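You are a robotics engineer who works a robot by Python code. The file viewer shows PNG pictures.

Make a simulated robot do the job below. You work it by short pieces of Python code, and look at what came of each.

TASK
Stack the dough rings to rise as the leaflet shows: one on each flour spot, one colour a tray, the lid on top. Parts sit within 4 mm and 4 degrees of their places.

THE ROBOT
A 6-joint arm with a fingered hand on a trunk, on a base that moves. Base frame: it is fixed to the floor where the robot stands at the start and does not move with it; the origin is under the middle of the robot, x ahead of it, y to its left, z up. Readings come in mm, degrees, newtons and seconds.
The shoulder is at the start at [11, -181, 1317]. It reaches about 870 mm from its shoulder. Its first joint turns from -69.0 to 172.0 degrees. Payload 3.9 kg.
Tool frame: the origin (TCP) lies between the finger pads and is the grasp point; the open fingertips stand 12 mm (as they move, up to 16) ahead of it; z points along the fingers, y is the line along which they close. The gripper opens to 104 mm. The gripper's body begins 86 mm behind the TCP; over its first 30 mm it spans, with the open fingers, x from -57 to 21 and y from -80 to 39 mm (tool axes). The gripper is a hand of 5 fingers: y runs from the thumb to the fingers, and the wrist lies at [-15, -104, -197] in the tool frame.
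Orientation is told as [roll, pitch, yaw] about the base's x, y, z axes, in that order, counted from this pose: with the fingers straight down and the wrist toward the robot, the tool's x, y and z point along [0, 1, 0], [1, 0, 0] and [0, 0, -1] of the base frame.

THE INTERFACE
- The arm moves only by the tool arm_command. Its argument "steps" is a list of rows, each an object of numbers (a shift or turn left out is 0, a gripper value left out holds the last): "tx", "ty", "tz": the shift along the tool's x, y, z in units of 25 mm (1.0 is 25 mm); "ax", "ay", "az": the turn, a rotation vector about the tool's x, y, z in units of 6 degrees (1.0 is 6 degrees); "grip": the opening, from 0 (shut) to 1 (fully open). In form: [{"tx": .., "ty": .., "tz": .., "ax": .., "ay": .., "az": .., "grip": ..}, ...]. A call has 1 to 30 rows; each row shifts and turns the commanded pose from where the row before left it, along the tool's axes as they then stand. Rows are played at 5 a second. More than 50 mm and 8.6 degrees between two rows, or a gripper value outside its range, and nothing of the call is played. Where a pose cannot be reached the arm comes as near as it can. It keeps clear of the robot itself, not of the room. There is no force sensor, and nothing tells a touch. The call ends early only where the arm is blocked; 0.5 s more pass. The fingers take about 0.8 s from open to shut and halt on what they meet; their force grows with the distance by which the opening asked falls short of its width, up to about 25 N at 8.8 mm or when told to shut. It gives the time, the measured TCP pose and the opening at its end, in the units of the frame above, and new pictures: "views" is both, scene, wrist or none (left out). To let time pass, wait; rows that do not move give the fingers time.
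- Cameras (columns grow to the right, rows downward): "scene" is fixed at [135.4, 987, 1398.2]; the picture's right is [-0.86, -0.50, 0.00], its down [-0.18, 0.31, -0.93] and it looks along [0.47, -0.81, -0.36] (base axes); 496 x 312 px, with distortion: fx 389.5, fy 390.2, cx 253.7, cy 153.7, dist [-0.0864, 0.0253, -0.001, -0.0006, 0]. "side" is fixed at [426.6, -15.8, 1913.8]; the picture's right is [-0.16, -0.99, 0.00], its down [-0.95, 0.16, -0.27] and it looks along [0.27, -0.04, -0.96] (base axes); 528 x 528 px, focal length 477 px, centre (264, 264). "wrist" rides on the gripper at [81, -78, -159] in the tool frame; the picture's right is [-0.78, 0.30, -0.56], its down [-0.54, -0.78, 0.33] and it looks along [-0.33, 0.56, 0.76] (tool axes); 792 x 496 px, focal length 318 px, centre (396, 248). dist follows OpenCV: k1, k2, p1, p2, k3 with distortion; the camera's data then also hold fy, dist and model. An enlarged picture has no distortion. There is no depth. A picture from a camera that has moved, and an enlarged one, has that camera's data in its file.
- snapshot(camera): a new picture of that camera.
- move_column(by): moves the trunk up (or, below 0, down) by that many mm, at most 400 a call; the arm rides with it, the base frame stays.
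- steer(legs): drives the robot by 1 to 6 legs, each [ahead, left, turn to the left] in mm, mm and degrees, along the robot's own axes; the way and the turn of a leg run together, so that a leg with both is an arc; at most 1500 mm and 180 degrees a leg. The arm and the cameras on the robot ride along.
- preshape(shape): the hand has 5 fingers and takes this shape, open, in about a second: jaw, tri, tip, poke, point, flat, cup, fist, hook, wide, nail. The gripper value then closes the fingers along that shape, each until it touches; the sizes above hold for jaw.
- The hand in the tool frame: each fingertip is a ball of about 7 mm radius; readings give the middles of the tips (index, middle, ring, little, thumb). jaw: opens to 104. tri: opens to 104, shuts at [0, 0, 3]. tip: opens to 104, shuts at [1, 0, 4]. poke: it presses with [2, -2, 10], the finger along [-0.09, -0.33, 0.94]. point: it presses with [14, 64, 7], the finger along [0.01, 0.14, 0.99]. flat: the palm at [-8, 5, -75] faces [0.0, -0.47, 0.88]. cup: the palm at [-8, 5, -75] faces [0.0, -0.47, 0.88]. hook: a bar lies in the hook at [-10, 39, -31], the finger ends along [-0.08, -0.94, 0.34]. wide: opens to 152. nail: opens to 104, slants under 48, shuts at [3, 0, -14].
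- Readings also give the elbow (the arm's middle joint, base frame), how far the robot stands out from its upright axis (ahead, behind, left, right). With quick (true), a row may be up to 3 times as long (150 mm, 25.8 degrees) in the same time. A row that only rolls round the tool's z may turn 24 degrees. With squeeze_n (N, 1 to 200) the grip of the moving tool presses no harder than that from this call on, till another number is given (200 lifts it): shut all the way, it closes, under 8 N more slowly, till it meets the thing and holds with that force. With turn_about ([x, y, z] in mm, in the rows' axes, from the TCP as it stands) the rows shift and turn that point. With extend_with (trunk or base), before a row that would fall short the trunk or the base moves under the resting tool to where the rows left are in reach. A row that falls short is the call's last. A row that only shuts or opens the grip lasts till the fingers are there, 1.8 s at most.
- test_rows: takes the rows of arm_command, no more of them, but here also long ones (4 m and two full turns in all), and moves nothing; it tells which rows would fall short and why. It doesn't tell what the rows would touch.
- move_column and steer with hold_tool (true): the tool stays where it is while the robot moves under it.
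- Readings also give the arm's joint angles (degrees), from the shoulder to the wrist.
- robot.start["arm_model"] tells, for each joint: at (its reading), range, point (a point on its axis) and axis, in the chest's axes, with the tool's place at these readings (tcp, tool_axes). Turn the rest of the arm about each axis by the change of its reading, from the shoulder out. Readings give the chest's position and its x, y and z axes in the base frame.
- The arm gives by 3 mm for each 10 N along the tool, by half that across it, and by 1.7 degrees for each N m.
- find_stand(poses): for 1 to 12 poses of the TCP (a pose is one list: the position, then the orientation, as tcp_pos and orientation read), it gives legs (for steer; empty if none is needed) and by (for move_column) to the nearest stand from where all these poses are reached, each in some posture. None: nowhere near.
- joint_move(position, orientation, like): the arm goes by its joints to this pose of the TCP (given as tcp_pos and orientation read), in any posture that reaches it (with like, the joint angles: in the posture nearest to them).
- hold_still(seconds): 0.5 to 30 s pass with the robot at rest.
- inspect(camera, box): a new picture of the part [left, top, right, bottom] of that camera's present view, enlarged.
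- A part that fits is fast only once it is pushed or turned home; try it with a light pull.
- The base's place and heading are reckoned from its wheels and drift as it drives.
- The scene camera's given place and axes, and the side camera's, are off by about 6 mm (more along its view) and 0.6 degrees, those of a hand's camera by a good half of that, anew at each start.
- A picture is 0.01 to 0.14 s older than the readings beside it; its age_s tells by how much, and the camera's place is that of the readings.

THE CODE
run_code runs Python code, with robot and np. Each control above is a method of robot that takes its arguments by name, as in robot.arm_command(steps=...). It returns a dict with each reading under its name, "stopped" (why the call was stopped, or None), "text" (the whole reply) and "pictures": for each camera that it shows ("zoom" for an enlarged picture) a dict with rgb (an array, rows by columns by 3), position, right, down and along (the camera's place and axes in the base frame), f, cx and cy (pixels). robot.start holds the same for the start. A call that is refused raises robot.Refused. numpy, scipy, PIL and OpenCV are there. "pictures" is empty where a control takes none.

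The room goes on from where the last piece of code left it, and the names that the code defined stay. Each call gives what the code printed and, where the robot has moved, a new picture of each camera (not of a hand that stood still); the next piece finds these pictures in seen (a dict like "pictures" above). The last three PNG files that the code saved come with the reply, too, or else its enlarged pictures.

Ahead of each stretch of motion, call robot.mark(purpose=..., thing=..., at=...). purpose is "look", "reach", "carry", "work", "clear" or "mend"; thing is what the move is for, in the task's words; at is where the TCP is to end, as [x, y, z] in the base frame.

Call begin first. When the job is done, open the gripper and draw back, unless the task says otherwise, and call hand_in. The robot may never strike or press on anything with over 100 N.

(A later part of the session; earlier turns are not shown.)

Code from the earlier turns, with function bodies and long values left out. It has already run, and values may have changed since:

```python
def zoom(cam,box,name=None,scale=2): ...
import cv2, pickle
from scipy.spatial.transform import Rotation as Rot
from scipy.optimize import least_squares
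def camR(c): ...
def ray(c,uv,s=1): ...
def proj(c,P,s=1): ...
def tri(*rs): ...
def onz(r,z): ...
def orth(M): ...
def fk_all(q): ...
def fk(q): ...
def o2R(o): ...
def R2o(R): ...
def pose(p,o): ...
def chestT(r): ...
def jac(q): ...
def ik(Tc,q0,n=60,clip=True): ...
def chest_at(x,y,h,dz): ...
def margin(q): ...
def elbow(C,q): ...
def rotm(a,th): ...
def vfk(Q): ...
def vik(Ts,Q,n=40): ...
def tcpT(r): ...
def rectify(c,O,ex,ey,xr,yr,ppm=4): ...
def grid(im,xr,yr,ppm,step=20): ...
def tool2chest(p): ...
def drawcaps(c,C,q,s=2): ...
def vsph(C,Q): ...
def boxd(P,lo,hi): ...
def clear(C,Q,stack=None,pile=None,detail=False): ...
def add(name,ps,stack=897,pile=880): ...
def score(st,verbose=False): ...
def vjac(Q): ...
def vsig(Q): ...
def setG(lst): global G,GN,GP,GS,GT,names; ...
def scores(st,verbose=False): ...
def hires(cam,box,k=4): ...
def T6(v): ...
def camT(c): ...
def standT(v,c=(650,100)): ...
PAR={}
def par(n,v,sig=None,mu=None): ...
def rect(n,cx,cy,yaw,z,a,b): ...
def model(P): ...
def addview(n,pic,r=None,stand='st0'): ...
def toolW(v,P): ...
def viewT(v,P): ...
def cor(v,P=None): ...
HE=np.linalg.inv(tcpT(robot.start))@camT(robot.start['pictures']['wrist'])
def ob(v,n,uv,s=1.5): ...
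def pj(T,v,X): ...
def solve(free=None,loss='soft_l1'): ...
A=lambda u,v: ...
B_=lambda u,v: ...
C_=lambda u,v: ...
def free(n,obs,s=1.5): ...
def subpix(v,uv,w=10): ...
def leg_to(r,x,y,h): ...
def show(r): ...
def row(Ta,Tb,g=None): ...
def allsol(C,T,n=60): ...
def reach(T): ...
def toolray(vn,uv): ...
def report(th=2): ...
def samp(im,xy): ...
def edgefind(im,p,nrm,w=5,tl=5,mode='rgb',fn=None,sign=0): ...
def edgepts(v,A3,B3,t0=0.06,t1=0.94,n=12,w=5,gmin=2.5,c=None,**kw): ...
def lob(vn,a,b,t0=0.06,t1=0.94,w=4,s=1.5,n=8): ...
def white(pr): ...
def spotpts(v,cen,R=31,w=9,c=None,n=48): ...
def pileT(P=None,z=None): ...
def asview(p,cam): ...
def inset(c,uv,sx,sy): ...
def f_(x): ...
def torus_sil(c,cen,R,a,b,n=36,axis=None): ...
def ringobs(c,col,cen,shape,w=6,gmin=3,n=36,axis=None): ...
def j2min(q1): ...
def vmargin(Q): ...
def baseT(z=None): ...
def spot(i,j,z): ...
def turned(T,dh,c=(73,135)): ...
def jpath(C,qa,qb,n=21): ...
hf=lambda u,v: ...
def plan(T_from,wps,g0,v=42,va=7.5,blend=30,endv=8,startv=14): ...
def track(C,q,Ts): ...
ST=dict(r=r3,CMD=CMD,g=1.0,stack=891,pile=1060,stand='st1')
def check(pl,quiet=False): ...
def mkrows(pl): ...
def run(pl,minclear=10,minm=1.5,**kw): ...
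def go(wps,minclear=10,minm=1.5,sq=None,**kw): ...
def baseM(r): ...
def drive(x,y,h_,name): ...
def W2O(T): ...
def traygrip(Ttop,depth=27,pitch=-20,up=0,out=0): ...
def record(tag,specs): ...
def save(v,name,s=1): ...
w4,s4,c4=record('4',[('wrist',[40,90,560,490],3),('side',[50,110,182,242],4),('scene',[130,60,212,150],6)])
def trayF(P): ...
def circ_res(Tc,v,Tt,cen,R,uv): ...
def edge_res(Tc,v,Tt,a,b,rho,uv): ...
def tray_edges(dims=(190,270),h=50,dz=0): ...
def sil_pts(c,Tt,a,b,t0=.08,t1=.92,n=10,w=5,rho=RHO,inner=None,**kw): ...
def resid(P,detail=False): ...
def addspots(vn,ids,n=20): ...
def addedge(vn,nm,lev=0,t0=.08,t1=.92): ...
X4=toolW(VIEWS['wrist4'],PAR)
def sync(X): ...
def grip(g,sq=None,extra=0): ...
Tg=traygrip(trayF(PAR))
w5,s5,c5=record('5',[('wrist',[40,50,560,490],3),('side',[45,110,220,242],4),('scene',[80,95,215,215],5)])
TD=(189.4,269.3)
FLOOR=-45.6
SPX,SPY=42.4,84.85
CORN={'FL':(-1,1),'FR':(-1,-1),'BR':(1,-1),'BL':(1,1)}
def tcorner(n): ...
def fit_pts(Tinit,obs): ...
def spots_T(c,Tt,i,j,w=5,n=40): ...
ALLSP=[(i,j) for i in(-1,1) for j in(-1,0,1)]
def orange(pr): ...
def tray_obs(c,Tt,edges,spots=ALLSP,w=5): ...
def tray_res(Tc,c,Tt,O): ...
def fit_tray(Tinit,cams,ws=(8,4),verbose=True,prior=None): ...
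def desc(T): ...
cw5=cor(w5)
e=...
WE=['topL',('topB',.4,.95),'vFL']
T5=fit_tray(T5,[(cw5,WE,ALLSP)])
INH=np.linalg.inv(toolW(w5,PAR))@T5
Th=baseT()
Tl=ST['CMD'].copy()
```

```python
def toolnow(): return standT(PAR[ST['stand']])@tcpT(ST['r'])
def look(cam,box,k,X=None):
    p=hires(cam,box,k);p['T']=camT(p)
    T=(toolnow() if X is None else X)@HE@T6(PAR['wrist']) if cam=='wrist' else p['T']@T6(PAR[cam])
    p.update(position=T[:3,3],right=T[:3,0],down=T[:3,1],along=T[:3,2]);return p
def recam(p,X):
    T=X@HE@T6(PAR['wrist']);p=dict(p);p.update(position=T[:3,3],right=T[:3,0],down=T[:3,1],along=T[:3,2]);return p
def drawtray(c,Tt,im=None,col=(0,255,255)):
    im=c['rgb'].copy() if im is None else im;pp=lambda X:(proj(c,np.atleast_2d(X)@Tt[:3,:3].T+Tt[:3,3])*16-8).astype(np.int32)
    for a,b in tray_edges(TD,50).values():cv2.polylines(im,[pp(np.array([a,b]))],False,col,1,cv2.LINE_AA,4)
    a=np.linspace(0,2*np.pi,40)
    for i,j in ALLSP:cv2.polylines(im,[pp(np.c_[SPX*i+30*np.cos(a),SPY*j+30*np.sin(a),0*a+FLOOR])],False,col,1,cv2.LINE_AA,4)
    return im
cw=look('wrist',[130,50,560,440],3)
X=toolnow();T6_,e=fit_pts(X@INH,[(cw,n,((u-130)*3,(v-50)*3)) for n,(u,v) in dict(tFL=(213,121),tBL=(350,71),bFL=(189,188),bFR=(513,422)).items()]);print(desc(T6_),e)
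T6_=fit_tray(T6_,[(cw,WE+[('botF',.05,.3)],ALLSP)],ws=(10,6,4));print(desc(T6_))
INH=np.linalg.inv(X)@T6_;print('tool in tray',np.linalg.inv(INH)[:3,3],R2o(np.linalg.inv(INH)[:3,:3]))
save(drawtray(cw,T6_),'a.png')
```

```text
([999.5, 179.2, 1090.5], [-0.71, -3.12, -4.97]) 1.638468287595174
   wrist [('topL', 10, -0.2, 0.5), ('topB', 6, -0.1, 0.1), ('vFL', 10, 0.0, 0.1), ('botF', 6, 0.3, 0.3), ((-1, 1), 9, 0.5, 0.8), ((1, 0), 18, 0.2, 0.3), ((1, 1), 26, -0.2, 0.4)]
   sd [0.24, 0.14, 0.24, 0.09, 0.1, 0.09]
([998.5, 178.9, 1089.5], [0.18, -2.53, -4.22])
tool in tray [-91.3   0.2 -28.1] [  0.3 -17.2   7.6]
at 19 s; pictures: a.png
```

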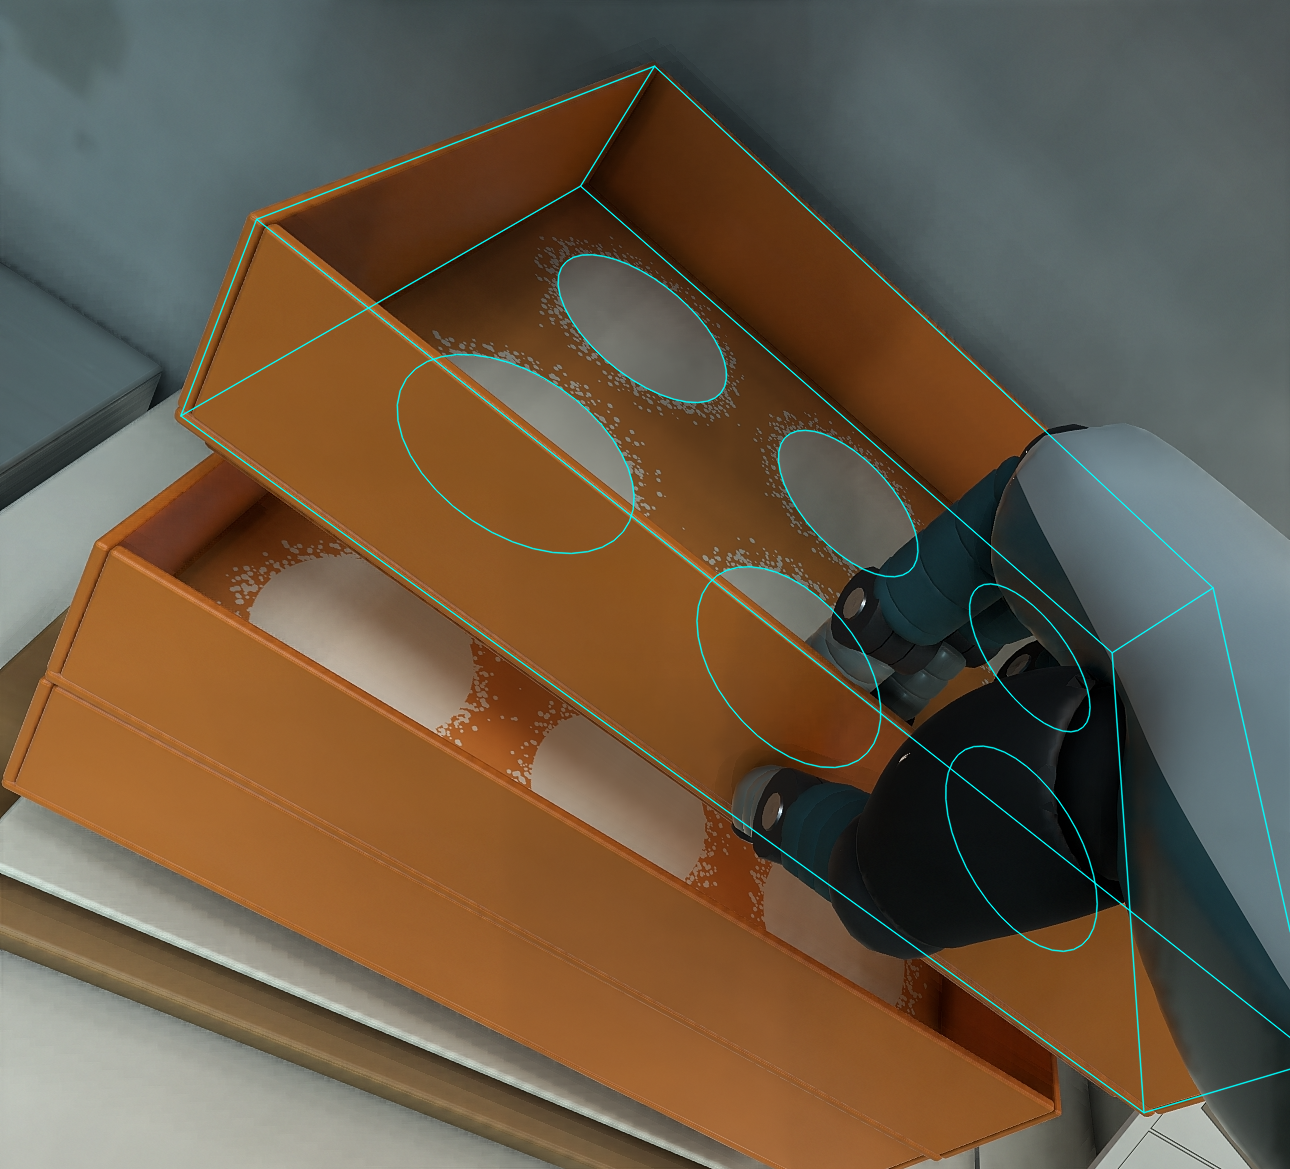

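```python
def TF(x,y,z,yaw=0,pitch=0,roll=0):
    T=np.eye(4);T[:3,:3]=Rot.from_euler('xyz',[roll,pitch,yaw],degrees=True).as_matrix();T[:3,3]=x,y,z;return T
def hand_for(Tobj): return W2O(Tobj@np.linalg.inv(INH))
ST['CMD']=tcpT(ST['r']);ST['pile']=1010
bx,by,byaw,bz=PAR['base'][:4]
robot.mark(purpose='carry',thing='first tray onto the base',at=[float(a) for a in hand_for(TF(bx,by,bz+50,byaw))[:3,3]])
go([(hand_for(TF(770,192,1082,0.5,-1)),0),(hand_for(TF(bx,by,bz+50+50,byaw)),0),(hand_for(TF(bx,by,bz+50+20,byaw)),0,20)],v=36,blend=[45,15])
```

```text
rows 13 ikerr 0.0 margin 20.0 sig 27.0 clear (68, 'awn', 5) dq 10.0 qend [-24.  23. 118. -26. -61.  64.]
None t 22.7 tcp [586.1, 193.7, 929.3] [0.2, -17.5, 9.2] w 0.0 q [-23.4, 21.6, 0.0, 117.6, -26.9, -61.3, 63.2] base [54.4, 172.0, 51.0] chest [40.2, 145.8, 1350.6]
cmd-meas [ 0.3 -1.8  2.5] [0.33, 0.18, -0.36]
at 23 s; pictures: scene, wrist, side
```

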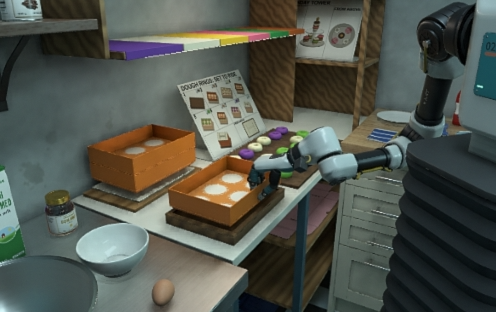

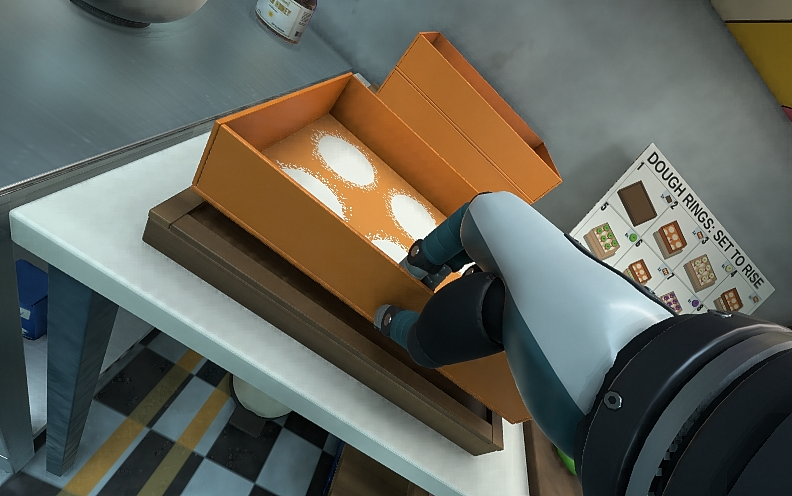

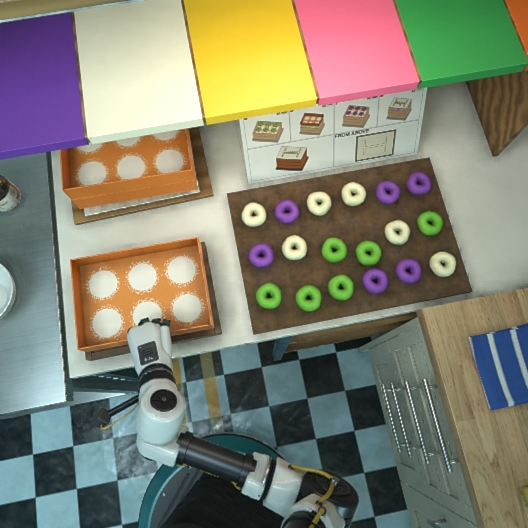

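```python
SIDEBOX=[62,225,228,368];SCENEBOX=[158,135,295,250]
cs=look('side',SIDEBOX,5);cc=look('scene',SCENEBOX,5);X=toolnow();cw=look('wrist',[130,50,560,470],3)
Ta=fit_tray(X@INH,[(cw,['topL',('topB',.75,.95),'vFL'],ALLSP)],ws=(12,6,4));print('wrist',desc(Ta))
Tb=fit_tray(Ta,[(cs,['topL','topB'],ALLSP),(cc,['topB',('topR',.4,.95),'vBL',('botL',.1,.9)],ALLSP)],ws=(8,4));print('fixed',desc(Tb))
print('base',PAR['base'][:4].round(2).tolist(),'time',robot.snapshot(camera='side')['text'])
save(drawtray(cs,Tb),'a.png',1.3);save(drawtray(cc,Tb),'b.png',1.6);save(drawtray(cw,Ta),'c.png')
```

```text
wrist [('topL', 10, -0.2, 0.2), ('topB', 8, 3.9, 3.9), ('vFL', 10, 0.1, 0.1), ((-1, 0), 5, 0.2, 0.3), ((-1, 1), 9, 0.2, 0.6), ((1, 0), 13, 0.1, 0.3), ((1, 1), 21, -0.2, 0.3)]
   sd [0.29, 0.15, 0.24, 0.1, 0.1, 0.09]
wrist ([677.6, 195.8, 958.1], [-0.11, -0.41, 0.65])
   side [('topL', 10, -0.6, 0.6), ('topB', 10, -0.5, 0.5), ((-1, -1), 15, 0.2, 0.3), ((-1, 0), 12, 0.2, 0.3), ((-1, 1), 18, -0.6, 0.6), ((1, -1), 18, -0.2, 0.4), ((1, 0), 16, 0.0, 0.2), ((1, 1), 13, -0.2, 0.2)]
   scene [('topB', 7, -0.3, 0.4), ('topR', 8, -0.1, 0.4), ('vBL', 10, -0.5, 0.5), ('botL', 10, -0.0, 0.1), ((-1, -1), 5, 0.0, 0.4), ((-1, 0), 11, -0.1, 0.2), ((1, -1), 24, -0.1, 0.2), ((1, 0), 19, 0.0, 0.2)]
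   sd [0.12, 0.09, 0.1, 0.06, 0.12, 0.05]
fixed ([679.3, 195.9, 957.8], [-0.1, -0.34, 0.76])
base [678.09, 195.98, 1.81, 889.94] time taken
at 23 s; pictures: a.png, b.png, c.png
```

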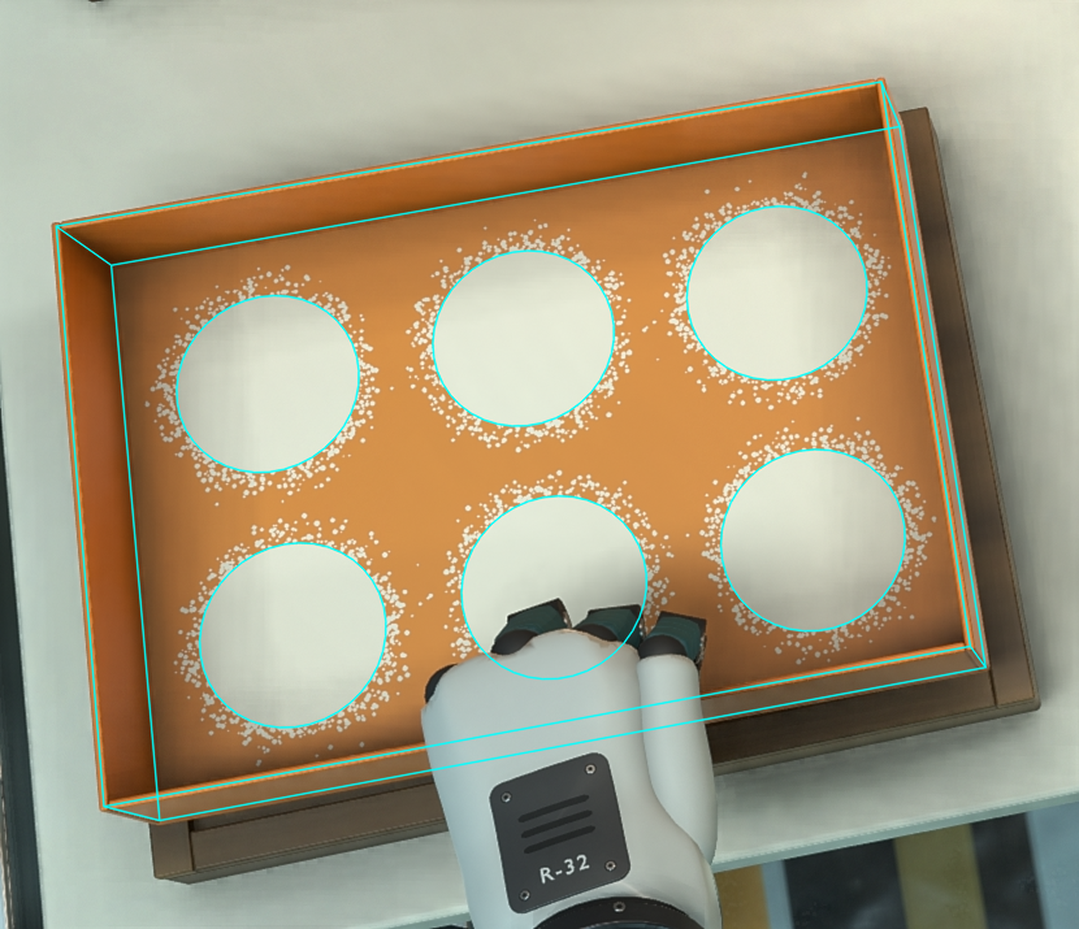

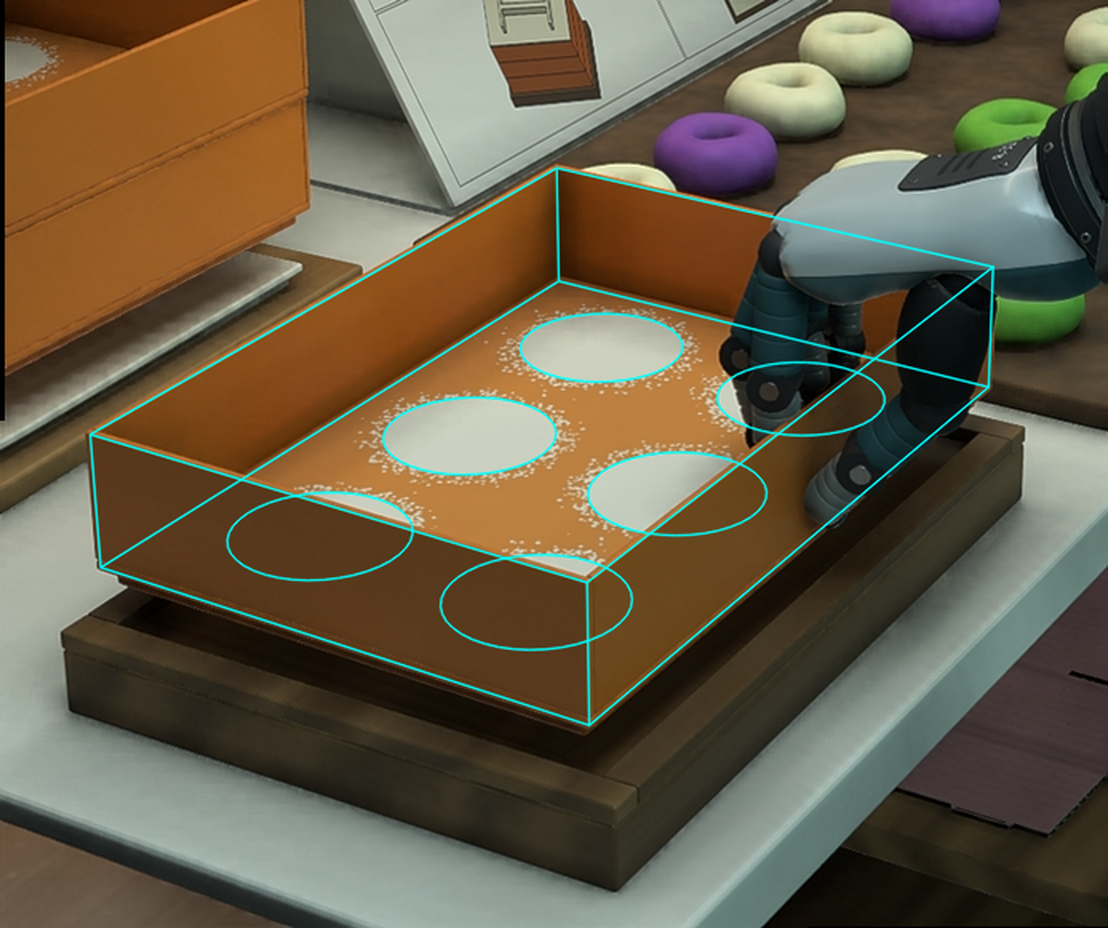

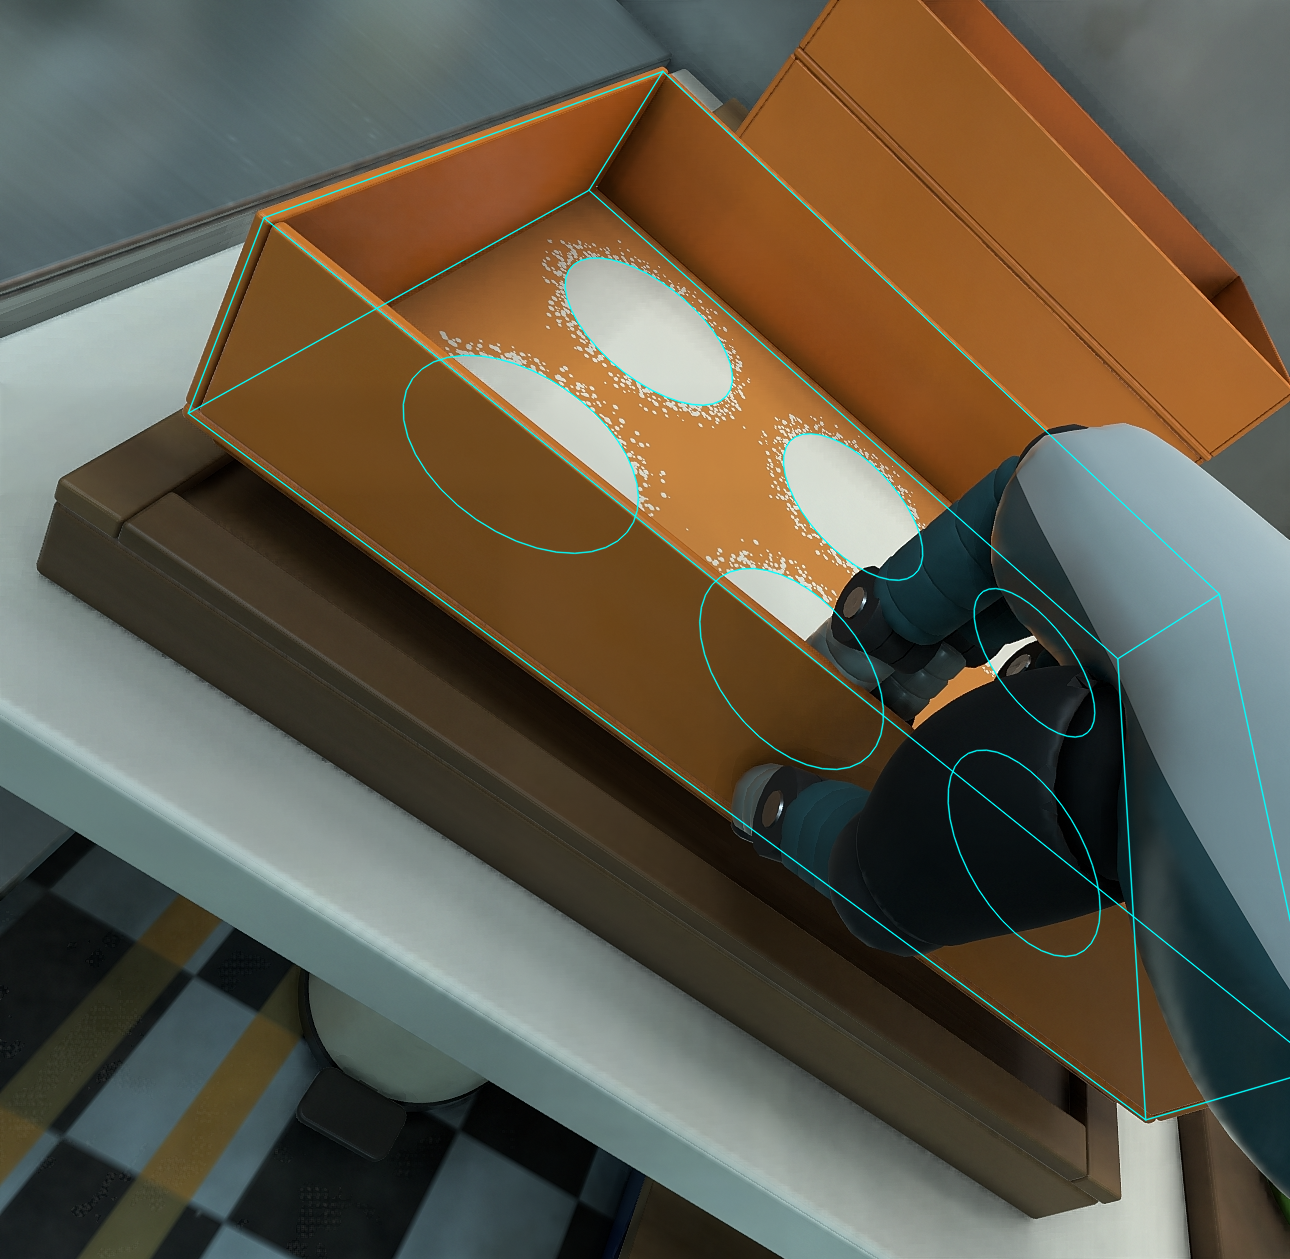

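```python
INH=np.linalg.inv(X)@Ta
Xtrue=Tb@np.linalg.inv(INH);sync(Xtrue)
go([(hand_for(TF(bx,by,bz+50+10,byaw+.1)),0,6),(hand_for(TF(bx,by,bz+50+0.5,byaw+.1)),0,5)],v=8,va=2,blend=2,endv=5,startv=8)
def meas_stack(Tinit,ws=(8,4)):
    global cs,cc
    cs=look('side',SIDEBOX,5);cc=look('scene',SCENEBOX,5)
    T=fit_tray(Tinit,[(cs,['topL','topB'],ALLSP),(cc,['topB',('topR',.4,.95),'vBL'],ALLSP)],ws=ws);print('fixed',desc(T));return T
Tb=meas_stack(TF(bx,by,bz+50.5,byaw))
save(drawtray(cs,Tb),'a.png',1.3);save(cc,'b.png',1.6)
```

```text
rows 4 ikerr 0.0 margin 18.0 sig 79.0 clear (74, 'base', 6) dq 2.0 qend [-24.  22. 115. -27. -57.  65.]
None t 24.0 tcp [584.9, 192.7, 912.6] [0.3, -17.2, 10.5] w 0.0 q [-24.0, 21.0, 0.0, 114.9, -27.7, -57.6, 64.0] base [54.4, 172.0, 51.0] chest [40.0, 145.8, 1350.6]
cmd-meas [ 1.5 -0.8 -0.3] [0.09, 0.05, 0.09]
   side [('topL', 10, -0.4, 0.4), ('topB', 10, -0.3, 0.3), ((-1, -1), 15, 0.2, 0.5), ((-1, 0), 13, 0.2, 0.4), ((-1, 1), 20, -0.5, 0.6), ((1, -1), 20, -0.3, 0.3), ((1, 0), 17, 0.0, 0.2), ((1, 1), 13, -0.3, 0.4)]
   scene [('topB', 10, -0.4, 0.4), ('topR', 9, -0.2, 0.3), ('vBL', 10, -0.8, 0.8), ((-1, 0), 11, -0.2, 0.2), ((1, -1), 24, -0.2, 0.4), ((1, 0), 20, -0.0, 0.2)]
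   sd [0.14, 0.13, 0.13, 0.1, 0.14, 0.06]
fixed ([678.2, 195.7, 940.3], [0.03, -0.05, 1.19])
at 24 s; pictures: scene, wrist, side, a.png, b.png
```

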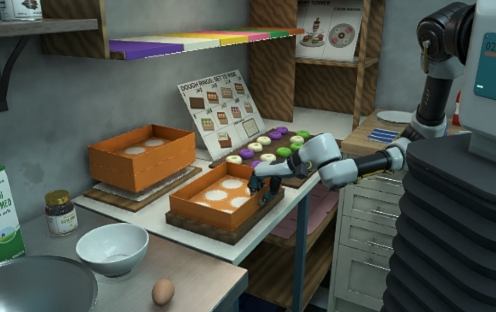

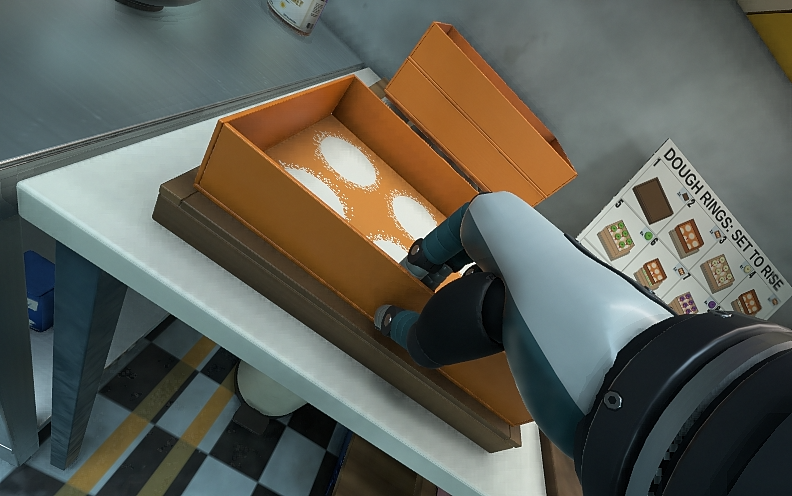

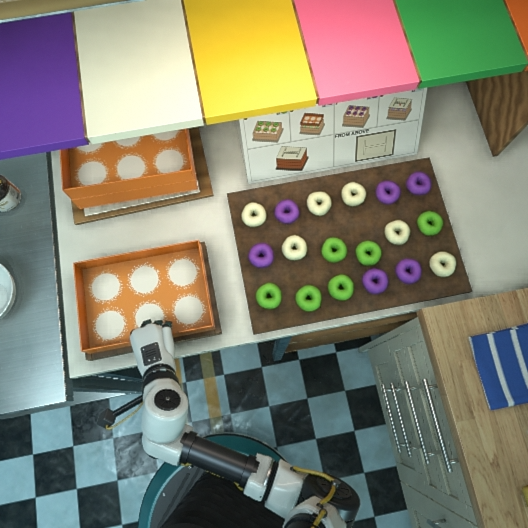

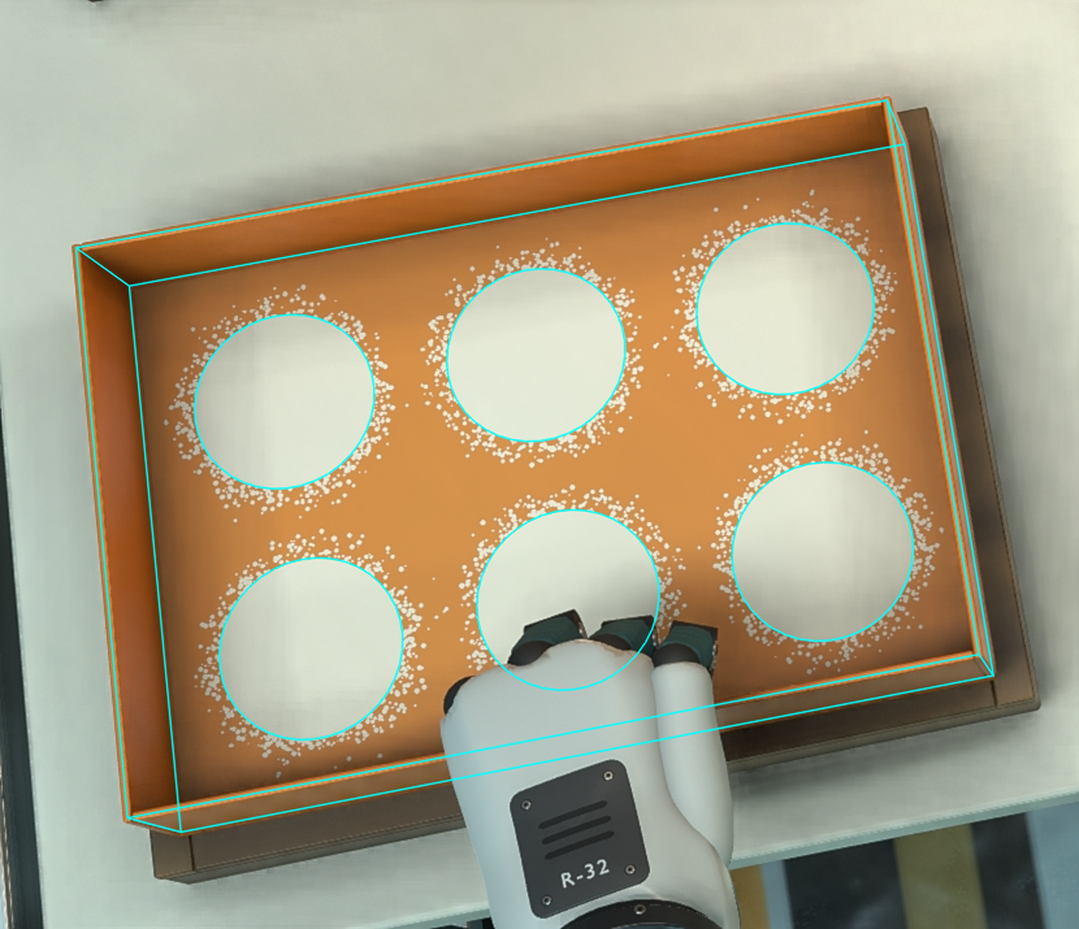

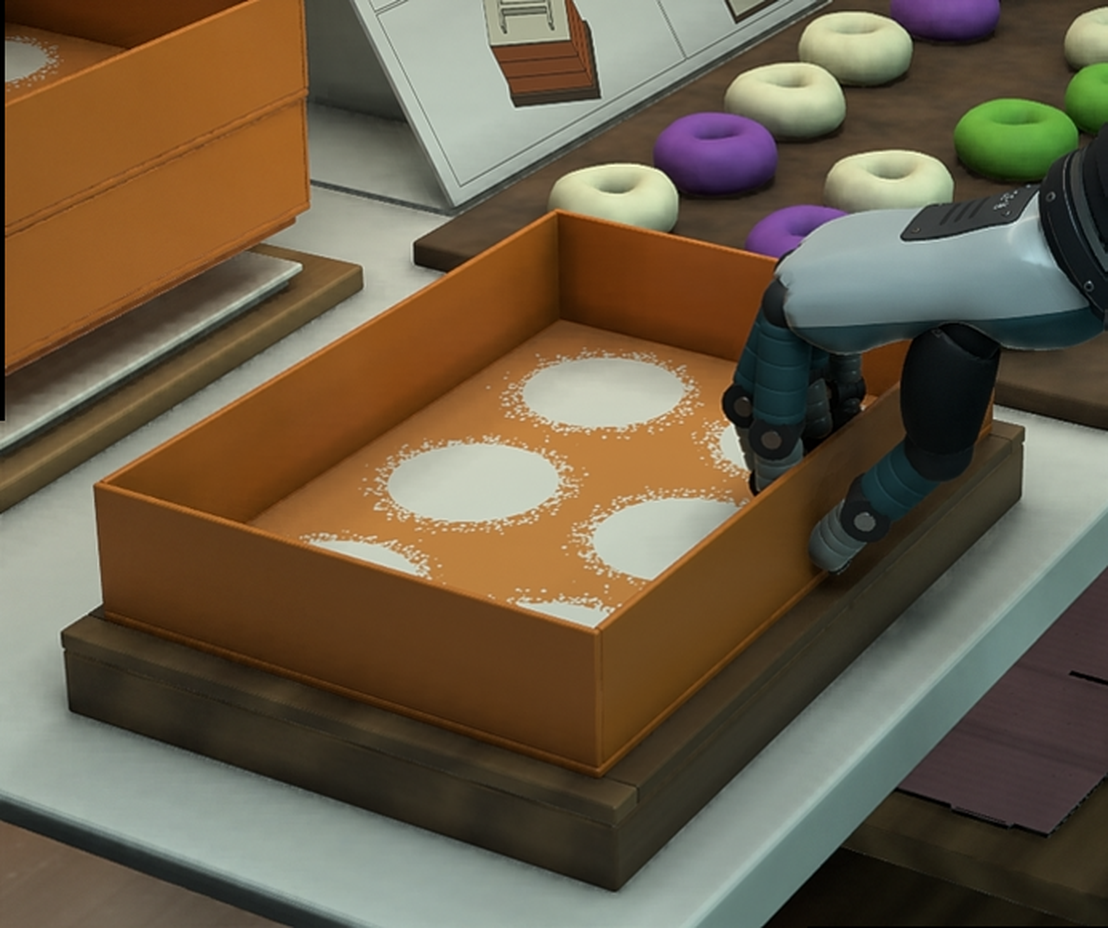

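```python
ST['stack']=941
X=Tb@np.linalg.inv(INH);sync(X)
robot.mark(purpose='clear',thing='first tray',at=[630,160,1005])
grip(0.28)
Tu=ST['CMD'].copy();Tu[2,3]+=52
go([(Tu,0.3,24),(W2O(pose([630,160,1005],[0,-6,0])),0.6)],blend=14)
robot.mark(purpose='reach',thing='first white dough ring',at=[834,-66,886])
r=robot.preshape(shape='tri');ST.update(r=r,g=1.0);show(r);print(r['fingertips'])
ch=look('scene',[205,110,330,205],6);sh=look('side',[90,250,222,382],4);wh=look('wrist',[320,170,584,440],3)
save(ch,'a.png',1.6);save(sh,'b.png',2);save(wh,'c.png')
```

```text
None t 25.3 tcp [584.9, 191.3, 912.3] [0.3, -17.2, 10.5] w 28.6 q [-24.2, 21.3, 0.0, 115.0, -27.5, -57.6, 64.2] base [54.4, 172.0, 51.0] chest [39.8, 145.7, 1350.6]
[[6.0, 21.5, 4.0], [-10.6, 20.4, 5.3], [-28.2, 22.8, -0.5], [-42.2, 23.8, -12.4], [-0.4, -23.1, 2.8]]
rows 6 ikerr 0.0 margin 17.0 sig 16.0 clear (41, 'stack', 6) dq 11.0 qend [-25.  59. 127.   8. -82.  87.]
None t 27.1 tcp [628.1, 158.4, 1006.0] [-0.1, -6.2, 0.9] w 64.3 q [-26.6, 61.1, 0.0, 127.9, 8.4, -81.7, 88.2] base [54.3, 172.0, 51.0] chest [39.2, 146.1, 1352.0]
cmd-meas [ 1.5  0.4 -1. ] [0.2, 0.02, 0.7]
None t 28.0 tcp [628.6, 158.5, 1006.2] [-0.1, -6.2, 0.9] w 97.3 q [-26.4, 61.0, 0.0, 127.8, 8.3, -81.7, 87.9] base [54.4, 172.0, 51.0] chest [39.4, 145.9, 1352.0]
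[[9.0, 56.4, 4.1], [-9.0, 58.0, 3.6], [-25.3, -6.9, -53.1], [-37.0, -8.7, -57.5], [0.3, -58.8, 1.9]]
at 28 s; pictures: scene, wrist, side, a.png, b.png, c.png
```

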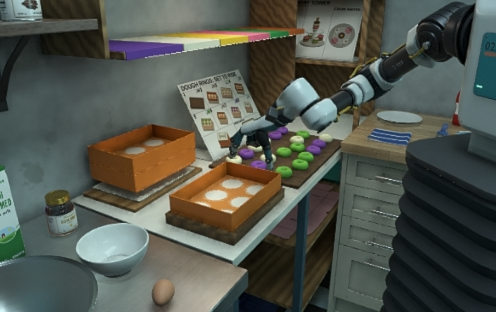

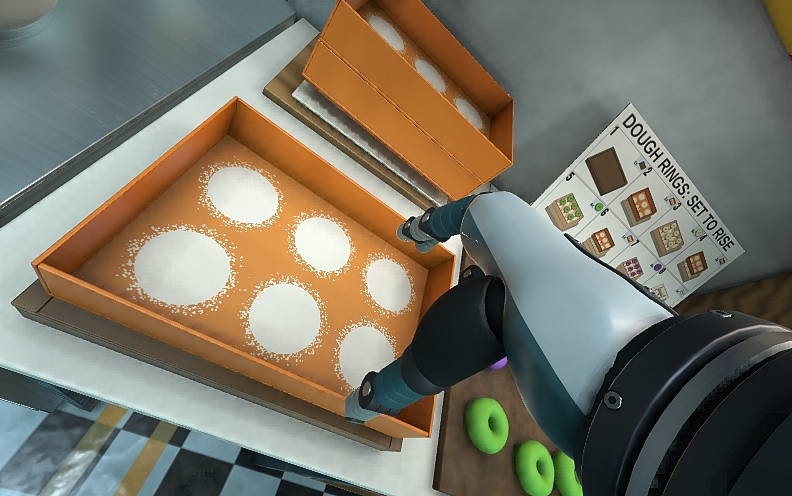

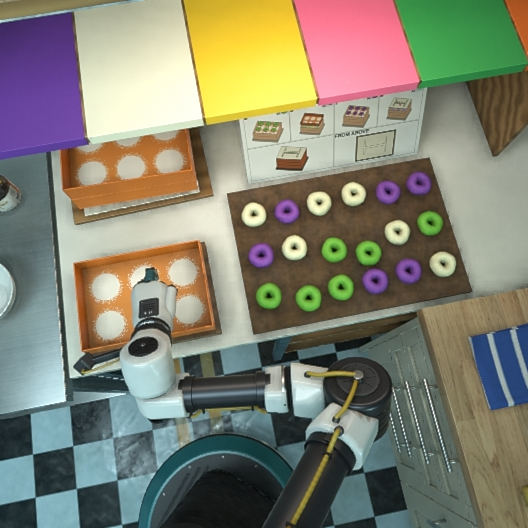

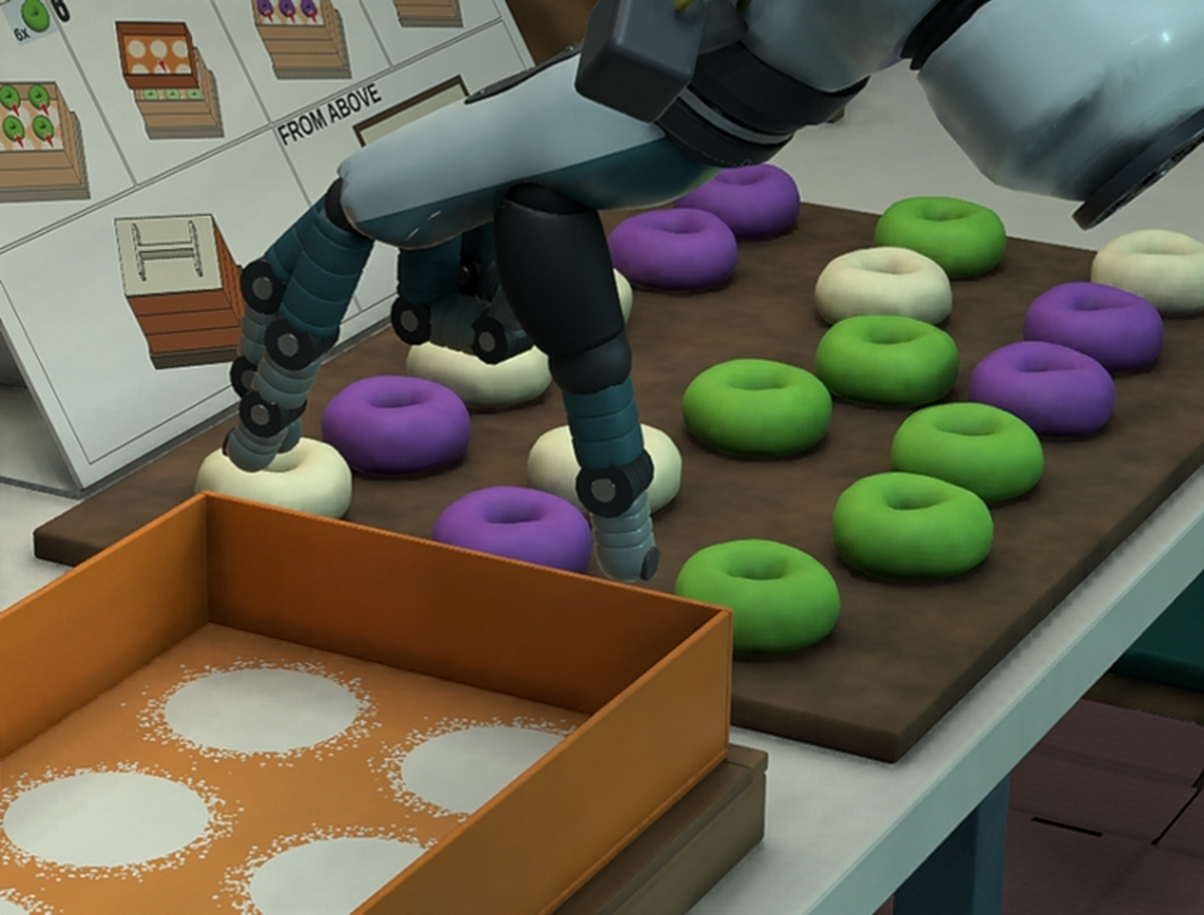

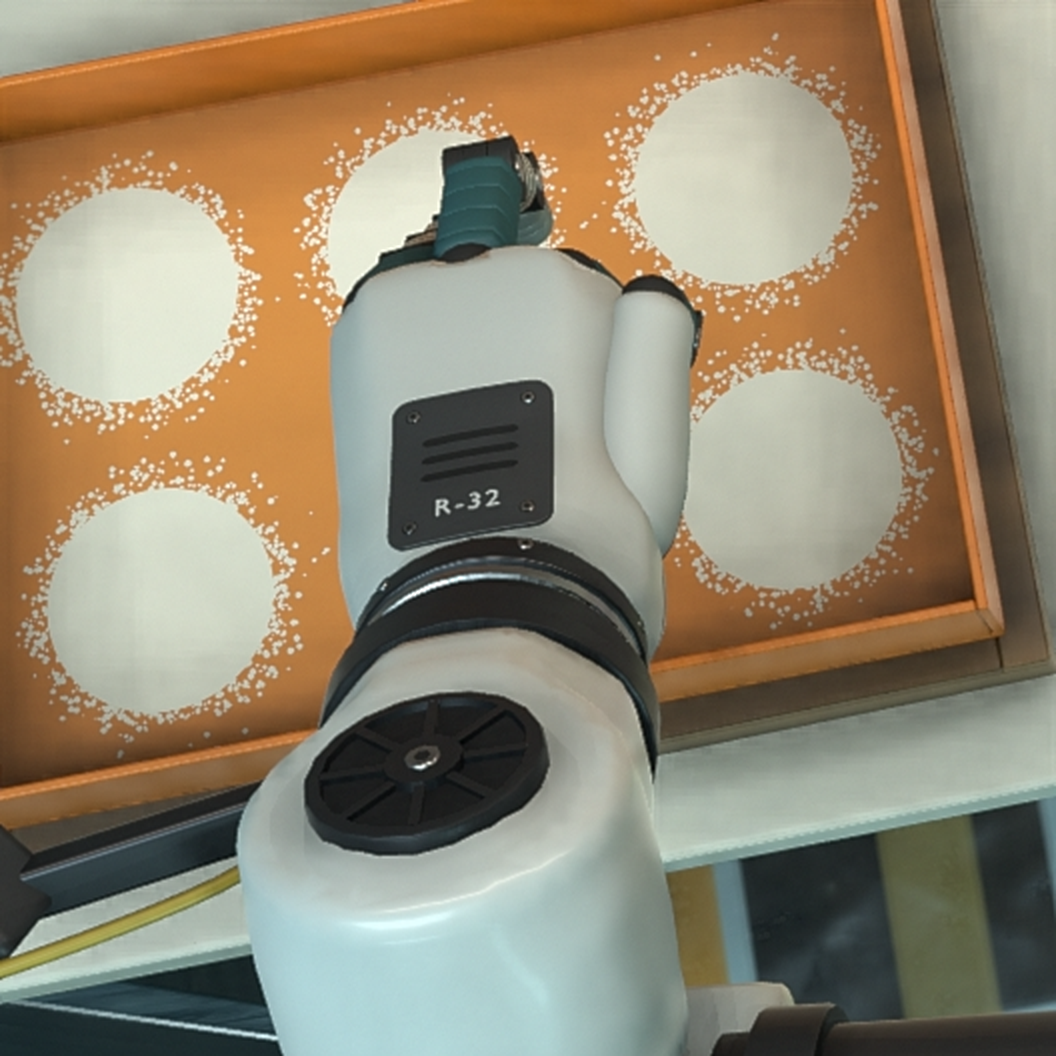

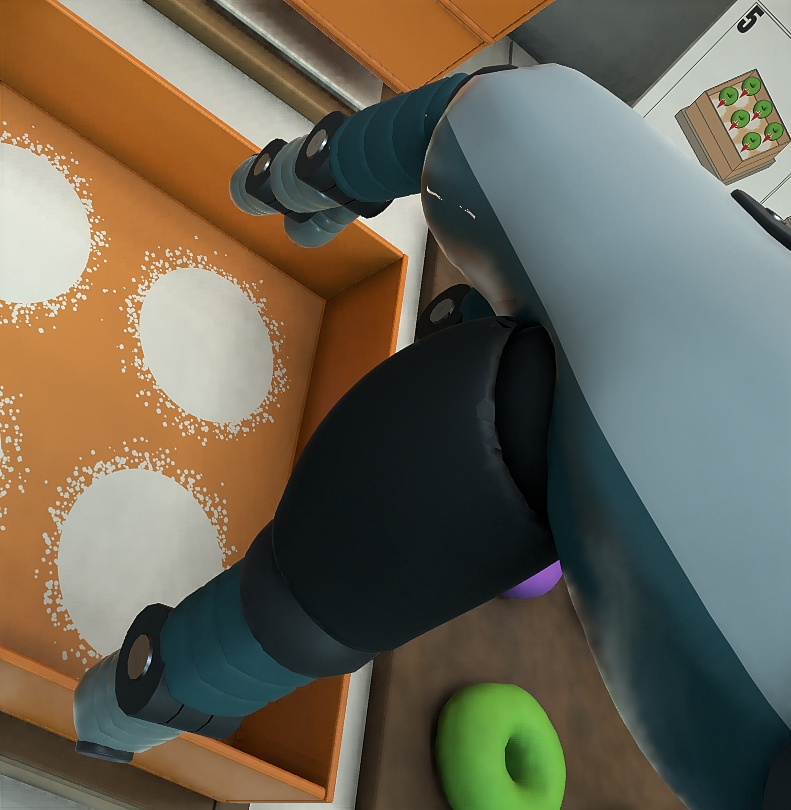

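```python
def intool(c,X,uv,s=1):
    o,d=ray(c,uv,s);Ti=np.linalg.inv(X);return Ti[:3,:3]@o+Ti[:3,3],Ti[:3,:3]@d
def onx(r,x): o,d=r;return o+d*(x-o[0])/d[0]
for nm,a,b in [('ix pip',(1155,393),(269,580)),('ix dip',(1087,462),(273,683)),('th ip',(1013,798),(535,789)),('th mcp',(1165,835),(594,668))]:
    print('w42',nm,*tri(toolray('wrist4',a),toolray('scene4',hf(*b))))
X=toolnow()
for nm,a,b in [('ix pip',(317,141),(288,345)),('ix dip',(262,163),(261,412)),('th ip',(140,656),(604,489)),('ring pip',(442,309),(410,322)),('th mcp',(315,600),(591,358))]:
    print('open',nm,*tri(intool(wh,X,a),intool(ch,X,b,1.6)))
print('mid pip',onx(intool(ch,X,(262,286),1.6),-1),'mid dip',onx(intool(ch,X,(245,376),1.6),-1),'ring dip',onx(intool(ch,X,(489,342),1.6),-19),'little pip',onx(intool(ch,X,(466,275),1.6),-38))
X5=toolW(w5,PAR)
for nm,a,b in [('ix pip',(1126,605),(818,320)),('th ip',(1044,813),(918,424))]:print('shut',nm,*tri(toolray('wrist5',a),toolray('scene5',hf(*b))))
print('mid pip shut',onx(toolray('scene5',hf(800,290)),-3))
im=rectify(ch,X[:3,3]+X[:3,0]*0,X[:3,1],X[:3,2],(-90,90),(-110,20),5);save(grid(im,(-90,90),(-110,20),5,10),'a.png')
c4c=cor(c4);im=rectify(c4c,X4[:3,3]+X4[:3,0]*5,X4[:3,1],X4[:3,2],(-90,90),(-110,20),5);save(grid(im,(-90,90),(-110,20),5,10),'b.png')
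```

```text
w42 ix pip [ 17.   40.1 -35.8] [0.5 0.5]
w42 ix dip [13.7 35.9 -9.5] [0. 0.]
w42 th ip [  9.  -38.3 -18.1] [0.1 0.1]
w42 th mcp [  1.5 -42.2 -50.6] [0.7 0.7]
open ix pip [ 17.1  43.1 -35. ] [0. 0.]
open ix dip [ 16.3  50.2 -12. ] [0.2 0.2]
open th ip [ 10.  -54.4 -19.7] [0.3 0.3]
open ring pip [-23.8  28.  -33.4] [0. 0.]
open th mcp [  4.5 -44.  -52.9] [0.9 0.9]
mid pip [ -1.   63.8 -41. ] mid dip [ -1.   67.  -12.4] ring dip [-19.   -0.1 -37.1] little pip [-38.   19.3 -45.9]
shut ix pip [ 17.2  16.7 -36.6] [0.7 0.7]
shut th ip [ 10.5 -19.1 -19. ] [0.5 0.5]
mid pip shut [ -3.   39.6 -29.3]
at 28 s; pictures: a.png, b.png
```

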